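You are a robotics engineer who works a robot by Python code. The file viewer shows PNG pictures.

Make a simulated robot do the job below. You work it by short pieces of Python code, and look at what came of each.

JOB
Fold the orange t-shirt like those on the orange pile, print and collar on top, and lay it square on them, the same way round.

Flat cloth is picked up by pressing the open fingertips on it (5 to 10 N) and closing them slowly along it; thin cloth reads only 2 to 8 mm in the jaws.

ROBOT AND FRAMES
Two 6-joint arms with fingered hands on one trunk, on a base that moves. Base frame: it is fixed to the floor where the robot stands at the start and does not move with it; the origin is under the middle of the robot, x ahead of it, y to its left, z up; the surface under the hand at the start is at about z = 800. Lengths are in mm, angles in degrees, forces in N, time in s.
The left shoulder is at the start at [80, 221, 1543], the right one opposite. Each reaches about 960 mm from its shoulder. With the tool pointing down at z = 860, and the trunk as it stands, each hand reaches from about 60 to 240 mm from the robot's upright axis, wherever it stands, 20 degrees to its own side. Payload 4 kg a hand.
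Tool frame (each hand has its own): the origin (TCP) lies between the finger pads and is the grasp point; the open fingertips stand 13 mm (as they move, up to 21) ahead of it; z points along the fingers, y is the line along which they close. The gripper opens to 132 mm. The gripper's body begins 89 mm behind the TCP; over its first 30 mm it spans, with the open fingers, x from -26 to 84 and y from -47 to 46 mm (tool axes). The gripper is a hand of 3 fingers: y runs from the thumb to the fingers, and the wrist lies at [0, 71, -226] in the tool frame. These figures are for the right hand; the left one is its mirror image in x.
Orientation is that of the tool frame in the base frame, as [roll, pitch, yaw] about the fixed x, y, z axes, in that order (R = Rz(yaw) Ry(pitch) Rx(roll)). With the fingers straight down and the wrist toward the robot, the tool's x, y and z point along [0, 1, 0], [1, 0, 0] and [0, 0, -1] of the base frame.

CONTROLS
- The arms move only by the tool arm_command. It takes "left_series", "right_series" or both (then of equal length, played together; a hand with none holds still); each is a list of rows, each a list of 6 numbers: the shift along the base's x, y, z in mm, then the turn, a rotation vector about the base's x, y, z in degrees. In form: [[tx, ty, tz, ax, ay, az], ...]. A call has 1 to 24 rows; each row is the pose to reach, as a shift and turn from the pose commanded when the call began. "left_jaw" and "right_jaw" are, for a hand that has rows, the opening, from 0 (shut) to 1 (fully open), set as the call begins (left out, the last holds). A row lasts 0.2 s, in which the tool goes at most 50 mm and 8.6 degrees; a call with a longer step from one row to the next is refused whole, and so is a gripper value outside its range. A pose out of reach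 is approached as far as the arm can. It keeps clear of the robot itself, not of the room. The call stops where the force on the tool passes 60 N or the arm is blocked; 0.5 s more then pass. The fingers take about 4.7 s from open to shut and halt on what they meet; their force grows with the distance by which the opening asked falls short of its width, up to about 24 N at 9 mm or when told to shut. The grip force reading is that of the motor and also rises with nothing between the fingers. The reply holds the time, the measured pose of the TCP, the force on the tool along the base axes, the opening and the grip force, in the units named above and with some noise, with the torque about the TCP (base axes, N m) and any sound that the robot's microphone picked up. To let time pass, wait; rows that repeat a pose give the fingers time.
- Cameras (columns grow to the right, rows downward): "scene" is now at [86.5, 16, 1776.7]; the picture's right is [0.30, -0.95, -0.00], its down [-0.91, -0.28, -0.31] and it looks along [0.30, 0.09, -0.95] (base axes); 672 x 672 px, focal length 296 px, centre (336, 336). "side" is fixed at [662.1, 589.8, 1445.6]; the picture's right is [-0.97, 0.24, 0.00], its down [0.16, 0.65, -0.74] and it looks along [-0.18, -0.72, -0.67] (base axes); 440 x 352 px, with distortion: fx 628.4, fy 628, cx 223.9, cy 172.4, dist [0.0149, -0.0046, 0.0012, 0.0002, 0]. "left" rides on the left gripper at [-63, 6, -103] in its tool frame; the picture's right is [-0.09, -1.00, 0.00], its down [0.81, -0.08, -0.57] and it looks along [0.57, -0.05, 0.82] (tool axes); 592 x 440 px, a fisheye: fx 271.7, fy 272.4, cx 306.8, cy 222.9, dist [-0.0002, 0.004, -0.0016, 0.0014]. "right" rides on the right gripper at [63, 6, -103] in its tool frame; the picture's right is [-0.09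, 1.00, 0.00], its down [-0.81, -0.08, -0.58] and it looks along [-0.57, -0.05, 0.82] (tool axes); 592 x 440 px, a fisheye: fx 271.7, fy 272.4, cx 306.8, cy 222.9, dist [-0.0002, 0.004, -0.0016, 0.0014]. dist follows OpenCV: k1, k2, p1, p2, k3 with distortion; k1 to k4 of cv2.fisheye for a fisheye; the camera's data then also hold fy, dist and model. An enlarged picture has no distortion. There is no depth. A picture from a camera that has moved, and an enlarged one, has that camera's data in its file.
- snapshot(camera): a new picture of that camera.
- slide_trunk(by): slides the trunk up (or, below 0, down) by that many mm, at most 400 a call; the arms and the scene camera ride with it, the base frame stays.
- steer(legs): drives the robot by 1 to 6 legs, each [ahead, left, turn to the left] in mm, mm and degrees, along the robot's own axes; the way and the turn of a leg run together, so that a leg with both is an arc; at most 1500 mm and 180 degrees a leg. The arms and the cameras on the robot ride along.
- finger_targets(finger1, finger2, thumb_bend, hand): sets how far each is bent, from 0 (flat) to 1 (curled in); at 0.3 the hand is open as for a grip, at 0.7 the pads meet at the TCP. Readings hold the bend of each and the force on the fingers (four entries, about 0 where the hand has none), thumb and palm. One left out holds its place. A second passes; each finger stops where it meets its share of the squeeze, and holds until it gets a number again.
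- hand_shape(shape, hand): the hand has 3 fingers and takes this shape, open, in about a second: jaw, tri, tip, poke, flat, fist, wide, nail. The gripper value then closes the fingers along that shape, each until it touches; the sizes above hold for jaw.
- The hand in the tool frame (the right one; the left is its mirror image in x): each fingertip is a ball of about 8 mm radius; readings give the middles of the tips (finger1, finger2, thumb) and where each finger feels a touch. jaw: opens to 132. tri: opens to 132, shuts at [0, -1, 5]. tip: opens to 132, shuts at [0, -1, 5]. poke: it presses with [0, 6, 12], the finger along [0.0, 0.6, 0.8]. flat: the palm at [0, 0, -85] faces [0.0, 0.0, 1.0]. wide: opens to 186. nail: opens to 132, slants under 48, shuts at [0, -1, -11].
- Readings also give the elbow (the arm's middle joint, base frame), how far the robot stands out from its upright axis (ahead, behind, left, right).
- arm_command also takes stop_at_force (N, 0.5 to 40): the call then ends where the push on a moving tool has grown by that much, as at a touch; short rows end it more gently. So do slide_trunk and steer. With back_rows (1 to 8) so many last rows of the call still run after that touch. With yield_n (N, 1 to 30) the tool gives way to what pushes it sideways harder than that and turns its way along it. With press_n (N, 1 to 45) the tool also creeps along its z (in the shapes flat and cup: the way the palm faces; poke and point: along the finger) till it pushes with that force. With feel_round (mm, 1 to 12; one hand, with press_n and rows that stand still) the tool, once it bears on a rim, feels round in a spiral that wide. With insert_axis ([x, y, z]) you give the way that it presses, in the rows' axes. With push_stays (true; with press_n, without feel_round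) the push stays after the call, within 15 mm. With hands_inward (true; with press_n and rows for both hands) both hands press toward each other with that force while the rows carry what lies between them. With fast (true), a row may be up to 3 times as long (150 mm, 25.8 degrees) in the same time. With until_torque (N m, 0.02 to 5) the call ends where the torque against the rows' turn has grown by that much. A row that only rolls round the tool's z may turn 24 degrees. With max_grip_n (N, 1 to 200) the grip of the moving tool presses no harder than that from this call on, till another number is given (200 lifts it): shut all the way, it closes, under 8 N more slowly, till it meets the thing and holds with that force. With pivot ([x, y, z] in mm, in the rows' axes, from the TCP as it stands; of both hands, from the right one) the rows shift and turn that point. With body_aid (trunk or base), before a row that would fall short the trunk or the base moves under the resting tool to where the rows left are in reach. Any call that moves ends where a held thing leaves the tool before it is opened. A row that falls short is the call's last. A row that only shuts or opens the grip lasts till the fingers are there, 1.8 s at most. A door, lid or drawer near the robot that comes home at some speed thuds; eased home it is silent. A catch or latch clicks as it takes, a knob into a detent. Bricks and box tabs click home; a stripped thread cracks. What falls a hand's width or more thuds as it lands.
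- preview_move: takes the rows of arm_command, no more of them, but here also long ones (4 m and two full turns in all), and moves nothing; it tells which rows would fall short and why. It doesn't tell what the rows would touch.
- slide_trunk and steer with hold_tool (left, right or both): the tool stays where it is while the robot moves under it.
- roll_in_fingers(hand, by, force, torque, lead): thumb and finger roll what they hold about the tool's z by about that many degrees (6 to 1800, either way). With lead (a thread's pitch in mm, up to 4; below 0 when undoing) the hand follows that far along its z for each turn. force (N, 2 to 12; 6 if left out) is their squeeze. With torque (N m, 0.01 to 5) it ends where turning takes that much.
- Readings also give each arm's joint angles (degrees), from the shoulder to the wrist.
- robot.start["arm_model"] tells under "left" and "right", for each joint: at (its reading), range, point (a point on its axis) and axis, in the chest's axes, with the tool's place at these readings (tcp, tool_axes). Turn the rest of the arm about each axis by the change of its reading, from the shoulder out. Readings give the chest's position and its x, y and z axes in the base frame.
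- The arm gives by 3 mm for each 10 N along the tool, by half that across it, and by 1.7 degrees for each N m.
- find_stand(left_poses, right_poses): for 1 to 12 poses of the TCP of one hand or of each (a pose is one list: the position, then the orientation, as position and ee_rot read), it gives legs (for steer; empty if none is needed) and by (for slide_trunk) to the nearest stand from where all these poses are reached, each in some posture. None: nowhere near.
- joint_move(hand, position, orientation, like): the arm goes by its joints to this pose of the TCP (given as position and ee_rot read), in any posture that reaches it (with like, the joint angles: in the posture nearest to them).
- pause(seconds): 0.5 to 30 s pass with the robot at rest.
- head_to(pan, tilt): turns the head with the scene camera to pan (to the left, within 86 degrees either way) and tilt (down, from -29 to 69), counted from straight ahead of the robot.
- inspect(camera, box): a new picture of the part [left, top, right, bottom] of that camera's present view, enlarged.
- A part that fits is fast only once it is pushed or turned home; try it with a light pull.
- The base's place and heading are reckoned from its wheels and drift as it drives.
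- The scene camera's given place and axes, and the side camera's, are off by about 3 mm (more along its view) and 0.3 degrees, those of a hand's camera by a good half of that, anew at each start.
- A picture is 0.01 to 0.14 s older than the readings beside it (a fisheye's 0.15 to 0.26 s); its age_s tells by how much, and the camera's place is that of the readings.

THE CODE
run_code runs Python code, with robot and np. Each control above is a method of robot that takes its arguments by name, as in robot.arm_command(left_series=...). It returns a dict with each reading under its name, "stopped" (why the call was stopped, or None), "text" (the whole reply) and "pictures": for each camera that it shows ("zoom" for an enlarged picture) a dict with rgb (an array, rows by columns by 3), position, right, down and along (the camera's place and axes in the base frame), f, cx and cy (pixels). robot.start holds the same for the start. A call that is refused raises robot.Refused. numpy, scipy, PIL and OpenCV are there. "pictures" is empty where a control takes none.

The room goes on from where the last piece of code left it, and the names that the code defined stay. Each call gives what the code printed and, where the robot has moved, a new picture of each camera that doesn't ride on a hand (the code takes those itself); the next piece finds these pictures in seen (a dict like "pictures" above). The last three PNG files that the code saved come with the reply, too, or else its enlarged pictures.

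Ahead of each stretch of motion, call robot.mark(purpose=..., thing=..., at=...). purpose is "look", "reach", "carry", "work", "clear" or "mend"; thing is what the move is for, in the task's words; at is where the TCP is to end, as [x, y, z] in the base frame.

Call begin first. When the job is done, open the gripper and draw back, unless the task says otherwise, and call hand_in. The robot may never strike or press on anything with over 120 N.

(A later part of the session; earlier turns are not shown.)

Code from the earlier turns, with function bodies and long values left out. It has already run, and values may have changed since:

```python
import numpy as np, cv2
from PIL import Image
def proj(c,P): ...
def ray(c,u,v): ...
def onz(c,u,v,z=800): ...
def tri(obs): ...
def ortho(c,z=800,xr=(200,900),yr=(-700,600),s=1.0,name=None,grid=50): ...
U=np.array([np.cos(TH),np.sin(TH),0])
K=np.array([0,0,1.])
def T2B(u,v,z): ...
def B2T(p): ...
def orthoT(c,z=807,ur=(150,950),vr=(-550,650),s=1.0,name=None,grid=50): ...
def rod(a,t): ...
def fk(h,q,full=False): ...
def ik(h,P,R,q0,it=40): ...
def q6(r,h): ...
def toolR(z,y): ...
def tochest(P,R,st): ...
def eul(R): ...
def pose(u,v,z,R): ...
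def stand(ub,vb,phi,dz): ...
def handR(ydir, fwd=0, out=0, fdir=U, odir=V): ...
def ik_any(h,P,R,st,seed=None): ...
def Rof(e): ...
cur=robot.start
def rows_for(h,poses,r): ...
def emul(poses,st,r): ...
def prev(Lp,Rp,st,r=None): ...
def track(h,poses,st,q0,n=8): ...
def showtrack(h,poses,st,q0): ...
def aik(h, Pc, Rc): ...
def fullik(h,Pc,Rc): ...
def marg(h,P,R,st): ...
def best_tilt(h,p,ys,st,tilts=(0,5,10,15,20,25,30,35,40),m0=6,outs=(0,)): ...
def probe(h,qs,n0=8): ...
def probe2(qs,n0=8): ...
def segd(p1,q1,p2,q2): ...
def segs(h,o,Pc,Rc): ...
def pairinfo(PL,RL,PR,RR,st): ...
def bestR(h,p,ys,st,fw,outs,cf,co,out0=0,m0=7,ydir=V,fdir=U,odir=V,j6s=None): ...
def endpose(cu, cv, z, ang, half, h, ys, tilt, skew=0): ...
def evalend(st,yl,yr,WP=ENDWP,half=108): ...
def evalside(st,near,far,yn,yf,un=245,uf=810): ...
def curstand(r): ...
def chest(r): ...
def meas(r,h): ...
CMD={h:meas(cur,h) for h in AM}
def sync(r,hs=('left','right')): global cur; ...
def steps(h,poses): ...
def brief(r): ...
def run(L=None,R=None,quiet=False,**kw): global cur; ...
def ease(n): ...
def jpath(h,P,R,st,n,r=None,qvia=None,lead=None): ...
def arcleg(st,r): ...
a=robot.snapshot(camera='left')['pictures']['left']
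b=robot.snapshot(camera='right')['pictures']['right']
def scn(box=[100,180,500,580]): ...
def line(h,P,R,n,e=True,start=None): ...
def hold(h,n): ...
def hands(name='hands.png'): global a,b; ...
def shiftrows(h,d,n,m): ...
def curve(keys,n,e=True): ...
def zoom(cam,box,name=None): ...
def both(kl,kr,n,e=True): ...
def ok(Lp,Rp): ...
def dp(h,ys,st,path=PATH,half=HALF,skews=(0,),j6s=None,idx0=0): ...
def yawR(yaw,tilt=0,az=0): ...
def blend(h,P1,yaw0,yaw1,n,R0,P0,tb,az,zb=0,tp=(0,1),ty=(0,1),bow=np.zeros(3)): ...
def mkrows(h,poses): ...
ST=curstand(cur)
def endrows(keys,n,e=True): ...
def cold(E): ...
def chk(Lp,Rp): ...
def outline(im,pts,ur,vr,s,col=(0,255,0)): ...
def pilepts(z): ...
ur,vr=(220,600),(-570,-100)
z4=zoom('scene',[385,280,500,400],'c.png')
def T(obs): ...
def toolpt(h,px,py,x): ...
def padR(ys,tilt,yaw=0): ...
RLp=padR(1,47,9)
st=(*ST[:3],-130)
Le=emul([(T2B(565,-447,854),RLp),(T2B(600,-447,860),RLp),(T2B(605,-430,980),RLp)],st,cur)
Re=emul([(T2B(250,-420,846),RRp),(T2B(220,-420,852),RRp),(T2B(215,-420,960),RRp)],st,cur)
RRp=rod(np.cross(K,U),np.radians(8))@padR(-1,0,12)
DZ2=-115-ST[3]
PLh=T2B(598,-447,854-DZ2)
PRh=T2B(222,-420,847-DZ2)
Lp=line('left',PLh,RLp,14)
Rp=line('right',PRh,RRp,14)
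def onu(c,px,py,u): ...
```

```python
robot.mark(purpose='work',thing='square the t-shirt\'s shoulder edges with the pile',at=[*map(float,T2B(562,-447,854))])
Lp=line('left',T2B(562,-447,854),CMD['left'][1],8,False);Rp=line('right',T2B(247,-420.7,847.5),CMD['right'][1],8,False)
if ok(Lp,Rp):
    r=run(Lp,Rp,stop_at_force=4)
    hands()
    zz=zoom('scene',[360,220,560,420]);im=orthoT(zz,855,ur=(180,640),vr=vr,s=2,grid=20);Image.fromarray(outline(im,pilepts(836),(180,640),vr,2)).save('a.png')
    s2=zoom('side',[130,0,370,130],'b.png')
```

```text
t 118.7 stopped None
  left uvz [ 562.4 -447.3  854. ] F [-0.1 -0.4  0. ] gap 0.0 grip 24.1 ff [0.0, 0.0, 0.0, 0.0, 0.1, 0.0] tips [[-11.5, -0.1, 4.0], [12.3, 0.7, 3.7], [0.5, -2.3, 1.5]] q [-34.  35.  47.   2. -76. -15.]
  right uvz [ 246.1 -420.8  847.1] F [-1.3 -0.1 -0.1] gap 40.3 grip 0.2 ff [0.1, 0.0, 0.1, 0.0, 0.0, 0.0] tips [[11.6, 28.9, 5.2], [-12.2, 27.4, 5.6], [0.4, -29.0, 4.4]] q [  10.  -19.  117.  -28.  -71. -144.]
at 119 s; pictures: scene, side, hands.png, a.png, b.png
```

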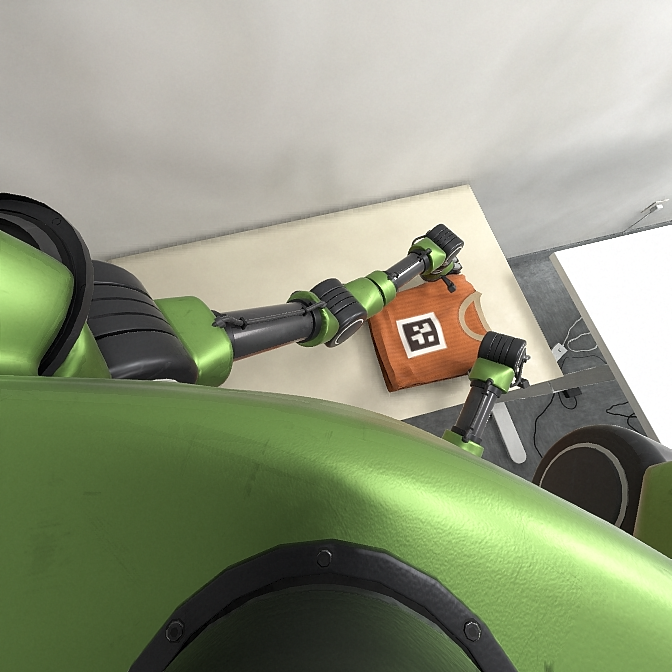

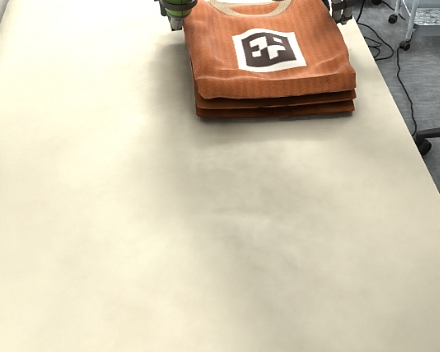

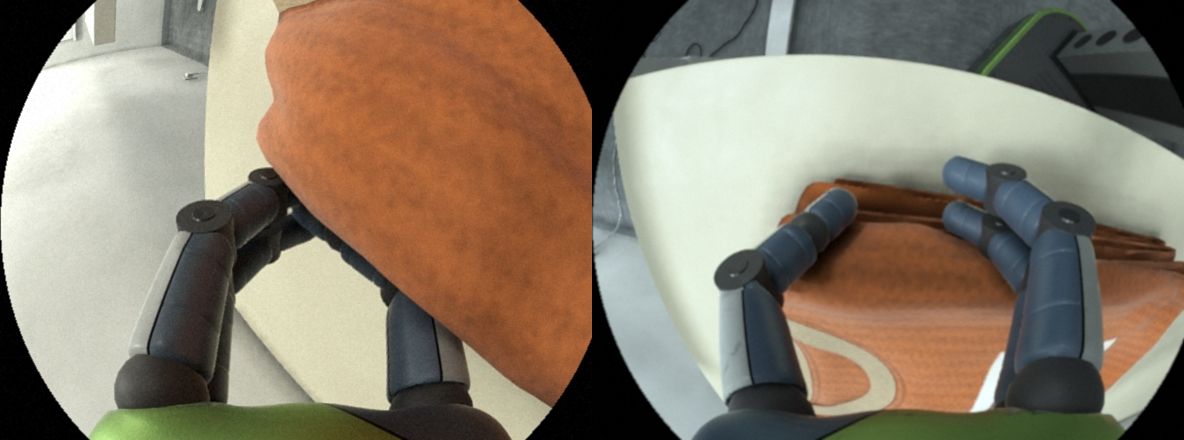

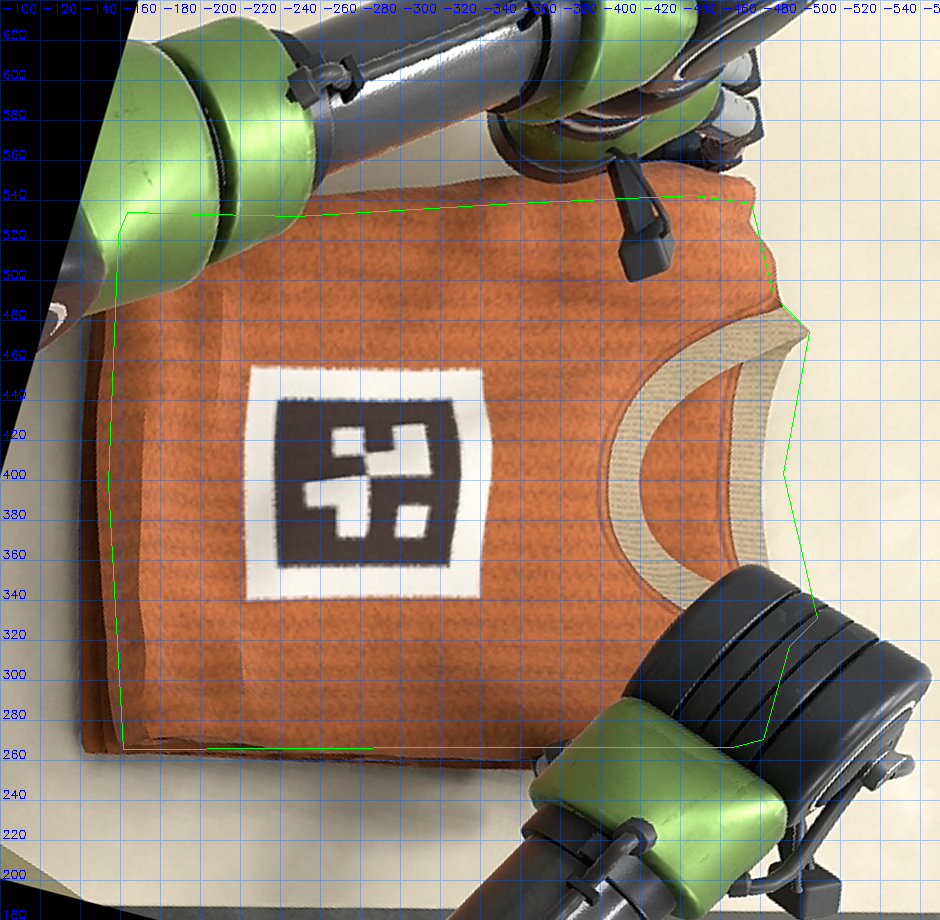

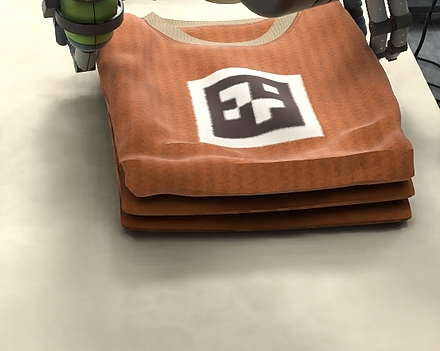

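```python
robot.mark(purpose='work',thing='square the t-shirt\'s shoulder edges with the pile',at=[*map(float,T2B(554,-447,858))])
r=run(line('left',T2B(553,-447,858),CMD['left'][1],3,False),None,stop_at_force=4)
hands('h0.png')
Lp=line('left',T2B(600,-447,858),CMD['left'][1],6);Rp=line('right',T2B(224,-420.7,848),CMD['right'][1],6)
if ok(Lp,Rp):
    robot.mark(purpose='clear',thing='draw back from the folded t-shirt',at=[*map(float,T2B(620,-400,1000))])
    r=run(Lp,Rp)
    hands()
    zz=zoom('scene',[360,220,560,420]);im=orthoT(zz,858,ur=(180,640),vr=vr,s=2,grid=20);Image.fromarray(outline(im,pilepts(836),(180,640),vr,2)).save('a.png')
    s2=zoom('side',[130,0,370,130],'b.png')
```

```text
t 120.0 stopped None
  left uvz [ 553.1 -446.8  858.3] F [-0.  -0.6  0. ] gap 0.0 grip 24.2 ff [0.0, 0.0, 0.0, 0.0, 0.1, 0.0] tips [[-11.5, -0.1, 4.0], [12.3, 0.7, 3.7], [0.5, -2.3, 1.5]] q [-35.  34.  50.   2. -78. -14.]
  right uvz [ 246.3 -420.9  847.5] F [-1.1  0.1  0.6] gap 38.9 grip 0.0 ff [0.1, 0.0, 0.0, 0.0, 0.0, 0.1] tips [[11.6, 28.9, 5.2], [-12.2, 27.4, 5.6], [0.0, -29.7, 5.1]] q [  10.  -19.  117.  -28.  -71. -144.]
t 121.8 stopped None
  left uvz [ 600.5 -446.9  858.2] F [-0.   0.1 -0.8] gap 0.0 grip 2.7 ff [0.0, 0.0, 0.1, 0.0, 0.1, 0.0] tips [[-11.8, 2.4, 5.2], [11.7, 3.1, 3.3], [0.0, -3.8, 1.6]] q [-30.  39.  40.   2. -74. -19.]
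  right uvz [ 224.1 -420.4  847.6] F [ 0.8  0.1 -0.8] gap 40.6 grip 0.0 ff [0.0, 0.1, 0.0, 0.1, 0.1, 0.0] tips [[11.6, 28.9, 5.2], [-12.2, 27.4, 5.6], [0.3, -28.6, 4.2]] q [  14.  -22.  119.  -27.  -68. -147.]
at 122 s; pictures: scene, side, hands.png, a.png, b.png
```

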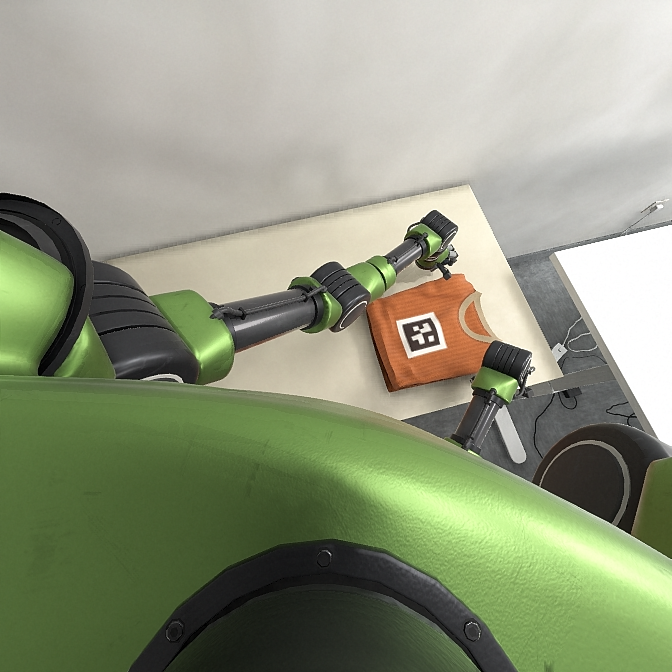

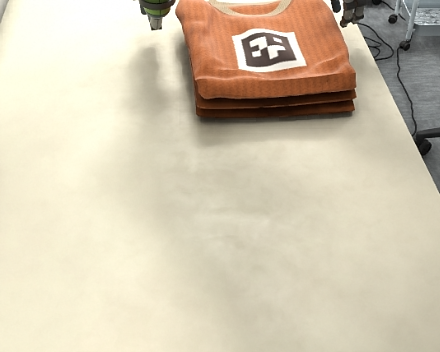

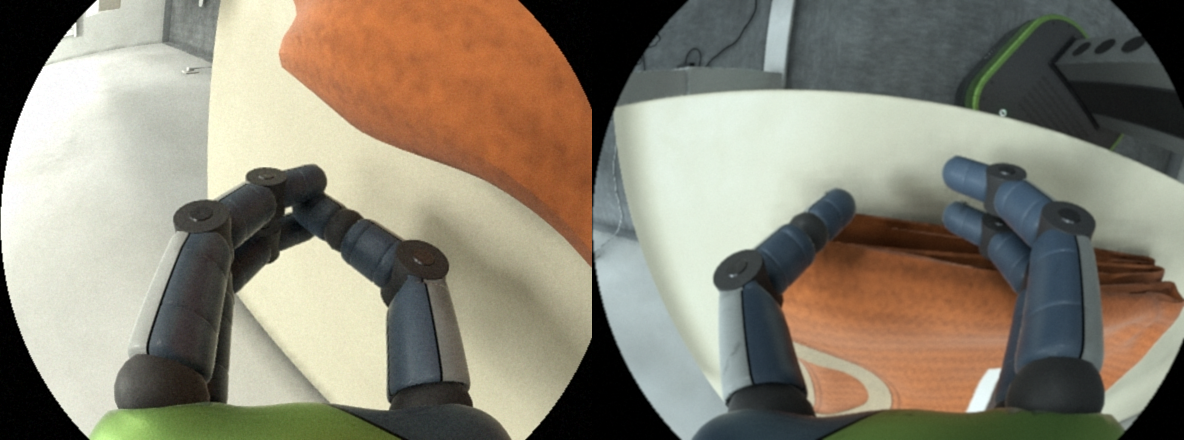

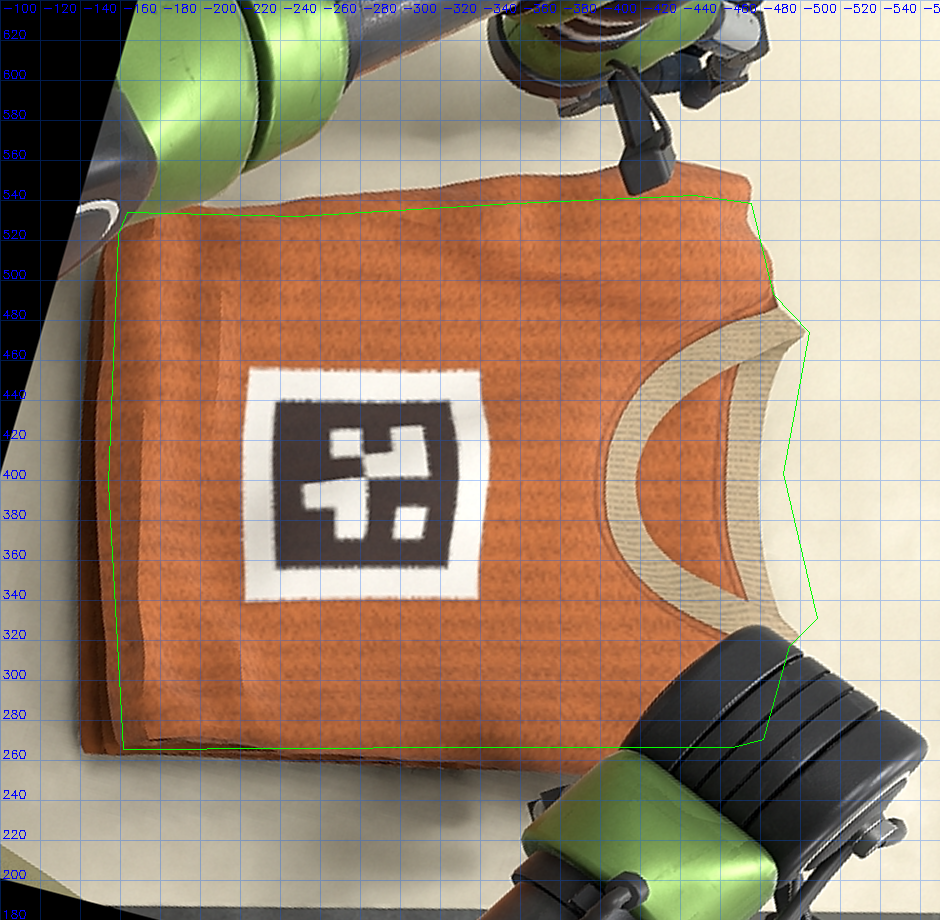

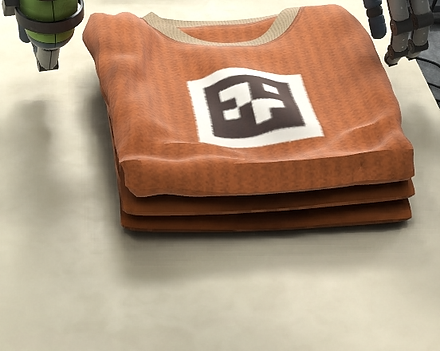

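```python
z5=zoom('scene',[420,255,480,315]);s5=zoom('side',[165,0,225,48])
Image.fromarray(z5['rgb']).save('a.png');Image.fromarray(s5['rgb']).resize((880,704),Image.BICUBIC).save('b.png')
for p in ((280,62),(320,100),(355,130),(400,150),(450,167),(500,188),(550,222)): print('far',p,[B2T(onz(a,*p,z)).round(0).tolist() for z in (855,865)])
zq=zoom('scene',[360,220,560,420])
# same rays in the head camera's outline
for v_ in (-350,-390,-440,-470):
    print(v_,[B2T(onz(zq,*proj(zq,T2B({-350:552,-390:554,-440:558,-470:552}[v_],v_,858)),z)).round(0).tolist() for z in (855,865,875)])
```

```text
far (280, 62) [[546.0, -483.0, 855.0], [544.0, -471.0, 865.0]]
far (320, 100) [[555.0, -456.0, 855.0], [551.0, -447.0, 865.0]]
far (355, 130) [[559.0, -437.0, 855.0], [555.0, -431.0, 865.0]]
far (400, 150) [[557.0, -419.0, 855.0], [553.0, -415.0, 865.0]]
far (450, 167) [[553.0, -402.0, 855.0], [549.0, -400.0, 865.0]]
far (500, 188) [[549.0, -387.0, 855.0], [546.0, -387.0, 865.0]]
far (550, 222) [[548.0, -370.0, 855.0], [545.0, -372.0, 865.0]]
-350 [[553.0, -351.0, 855.0], [549.0, -347.0, 865.0], [545.0, -342.0, 875.0]]
-390 [[555.0, -392.0, 855.0], [551.0, -386.0, 865.0], [547.0, -381.0, 875.0]]
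-440 [[559.0, -442.0, 855.0], [555.0, -436.0, 865.0], [550.0, -430.0, 875.0]]
-470 [[553.0, -472.0, 855.0], [549.0, -466.0, 865.0], [545.0, -460.0, 875.0]]
at 122 s; pictures: a.png, b.png
```

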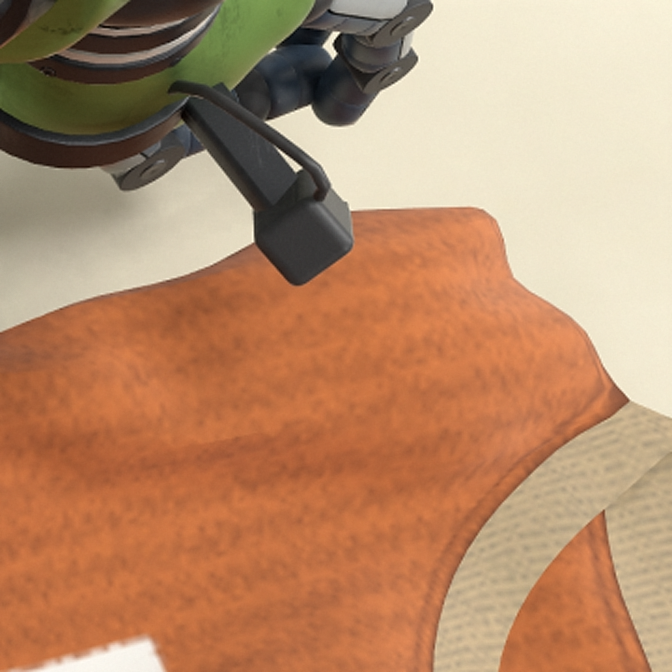

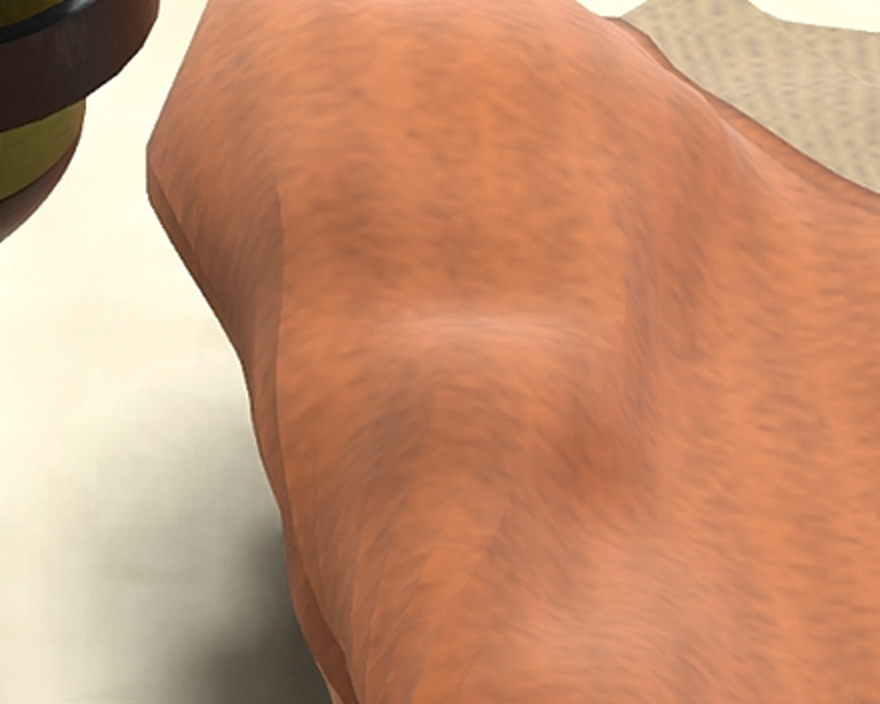

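```python
robot.mark(purpose='clear',thing='draw back from the folded t-shirt on the pile',at=[*map(float,T2B(600,-130,1040))])
r=robot.slide_trunk(by=140.0);sync(r);ST=curstand(r)
Lp=line('left',T2B(610,-130,1040),padR(1,50,20),12);Rp=line('right',T2B(190,-540,1030),CMD['right'][1],12)
chk(Lp,Rp)
if ok(Lp,Rp):
    r=run(Lp,Rp,left_jaw=1,right_jaw=1)
    r=robot.pause(seconds=2.5);sync(r);brief(r)
    zz=zoom('scene',[345,255,505,415]);im=orthoT(zz,858,ur=(220,600),vr=vr,s=2.2,grid=20);Image.fromarray(outline(im,pilepts(836),(220,600),vr,2.2)).save('a.png')
    s2=zoom('side',[150,0,380,135],'b.png')
    hands()
```

```text
L [20, 29, 31, 28, 26, 24, 22, 21, 20, 20, 19, 19]
R [23, 21, 19, 16, 14, 11, 9, 7, 5, 4, 3, 2]
clear [202, 216, 233, 254, 271, 277, 280, 285, 290, 296, 301, 304]
col [340, 320, 299, 277, 255, 234, 215, 197, 182, 169, 158, 151]
t 127.1 stopped None
  left uvz [ 609.7 -129.6 1041. ] F [-0.1 -0.7  0.3] gap 132.0 grip 0.0 ff [0.0, 0.0, 0.1, 0.1, 0.1, 0.0] tips [[-12.4, 73.7, 4.4], [12.0, 74.7, 5.6], [0.0, -75.4, 4.4]] q [ -7.  -7. 112.   5. -95. -30.]
  right uvz [ 190.4 -538.7 1030.5] F [ 0.1  0.2 -0.9] gap 131.7 grip 0.0 ff [0.1, 0.1, 0.0, 0.0, 0.1, 0.0] tips [[12.1, 73.4, 5.1], [-11.9, 73.6, 4.3], [-0.5, -74.7, 3.9]] q [  33.   -8.  115.  -15.  -70. -170.]
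t 129.6 stopped None
  left uvz [ 609.9 -129.9 1041.1] F [ 0.  -0.8  0.2] gap 132.0 grip 0.0 ff [0.1, 0.1, 0.0, 0.0, 0.0, 0.1] tips [[-12.4, 73.7, 4.4], [12.0, 74.7, 5.6], [0.0, -75.4, 4.4]] q [ -7.  -7. 112.   5. -95. -30.]
  right uvz [ 190.7 -538.8 1030.7] F [ 0.2  0.4 -1. ] gap 131.7 grip 0.0 ff [0.0, 0.0, 0.0, 0.0, 0.0, 0.0] tips [[12.1, 73.4, 5.1], [-11.9, 73.6, 4.3], [-0.5, -74.7, 3.9]] q [  33.   -8.  115.  -15.  -70. -170.]
at 130 s; pictures: scene, side, a.png, b.png, hands.png
```

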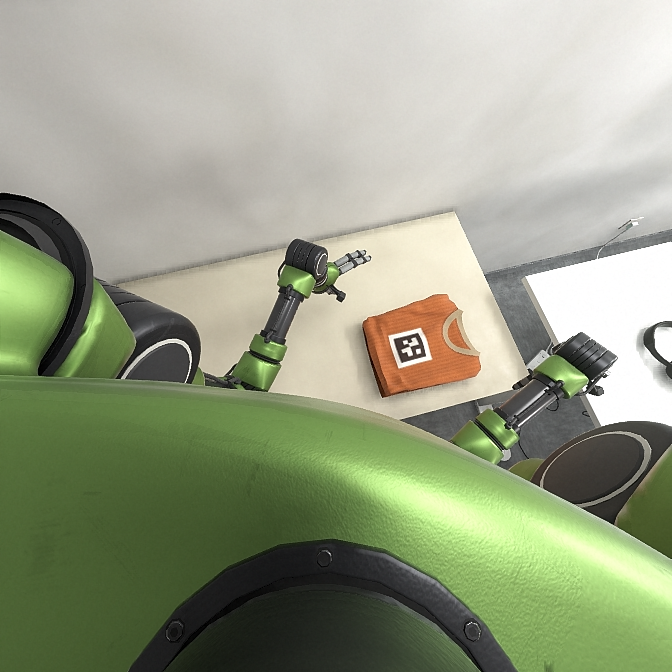

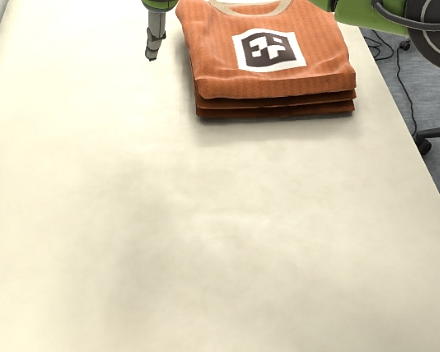

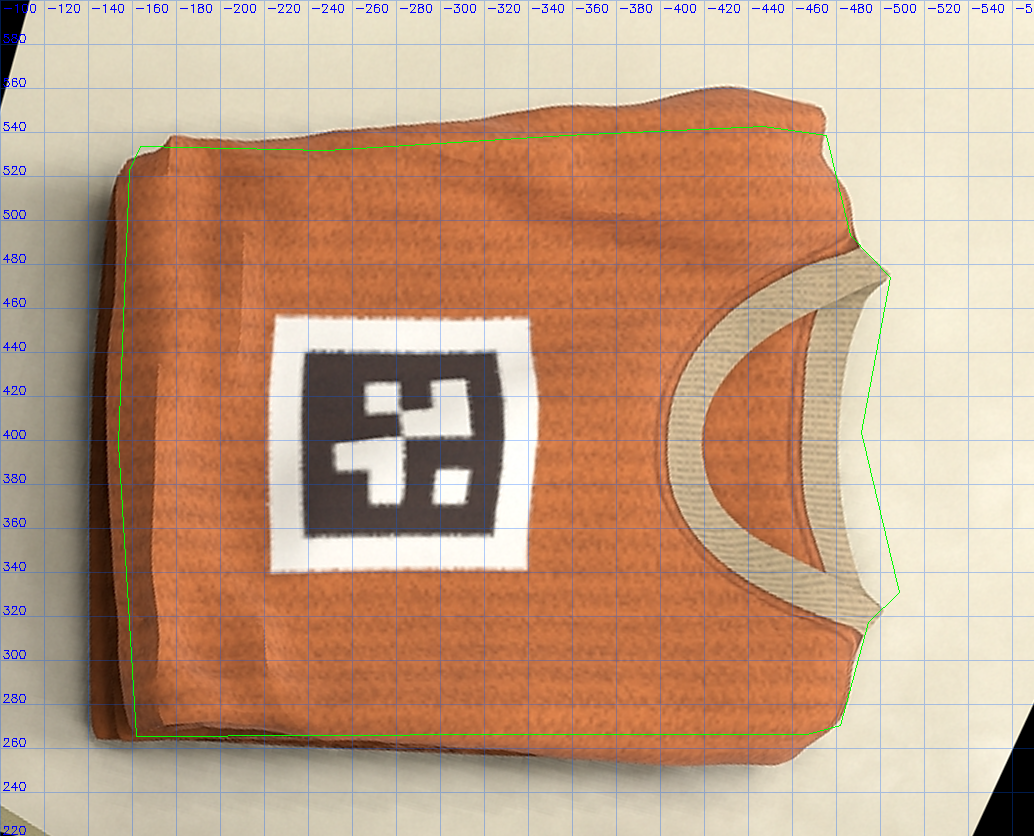

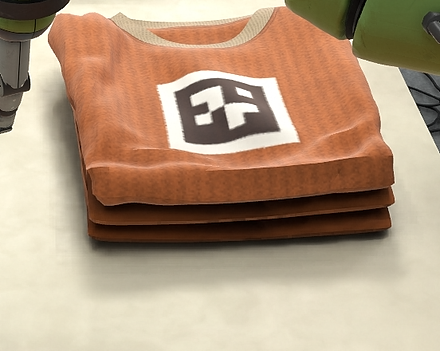

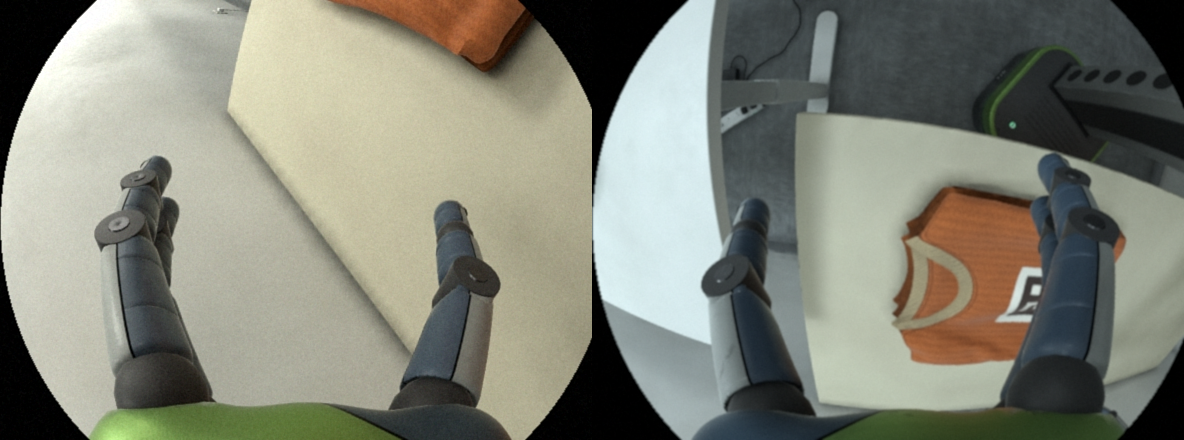

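Request:
hand_in()

```text
Handed in.
```

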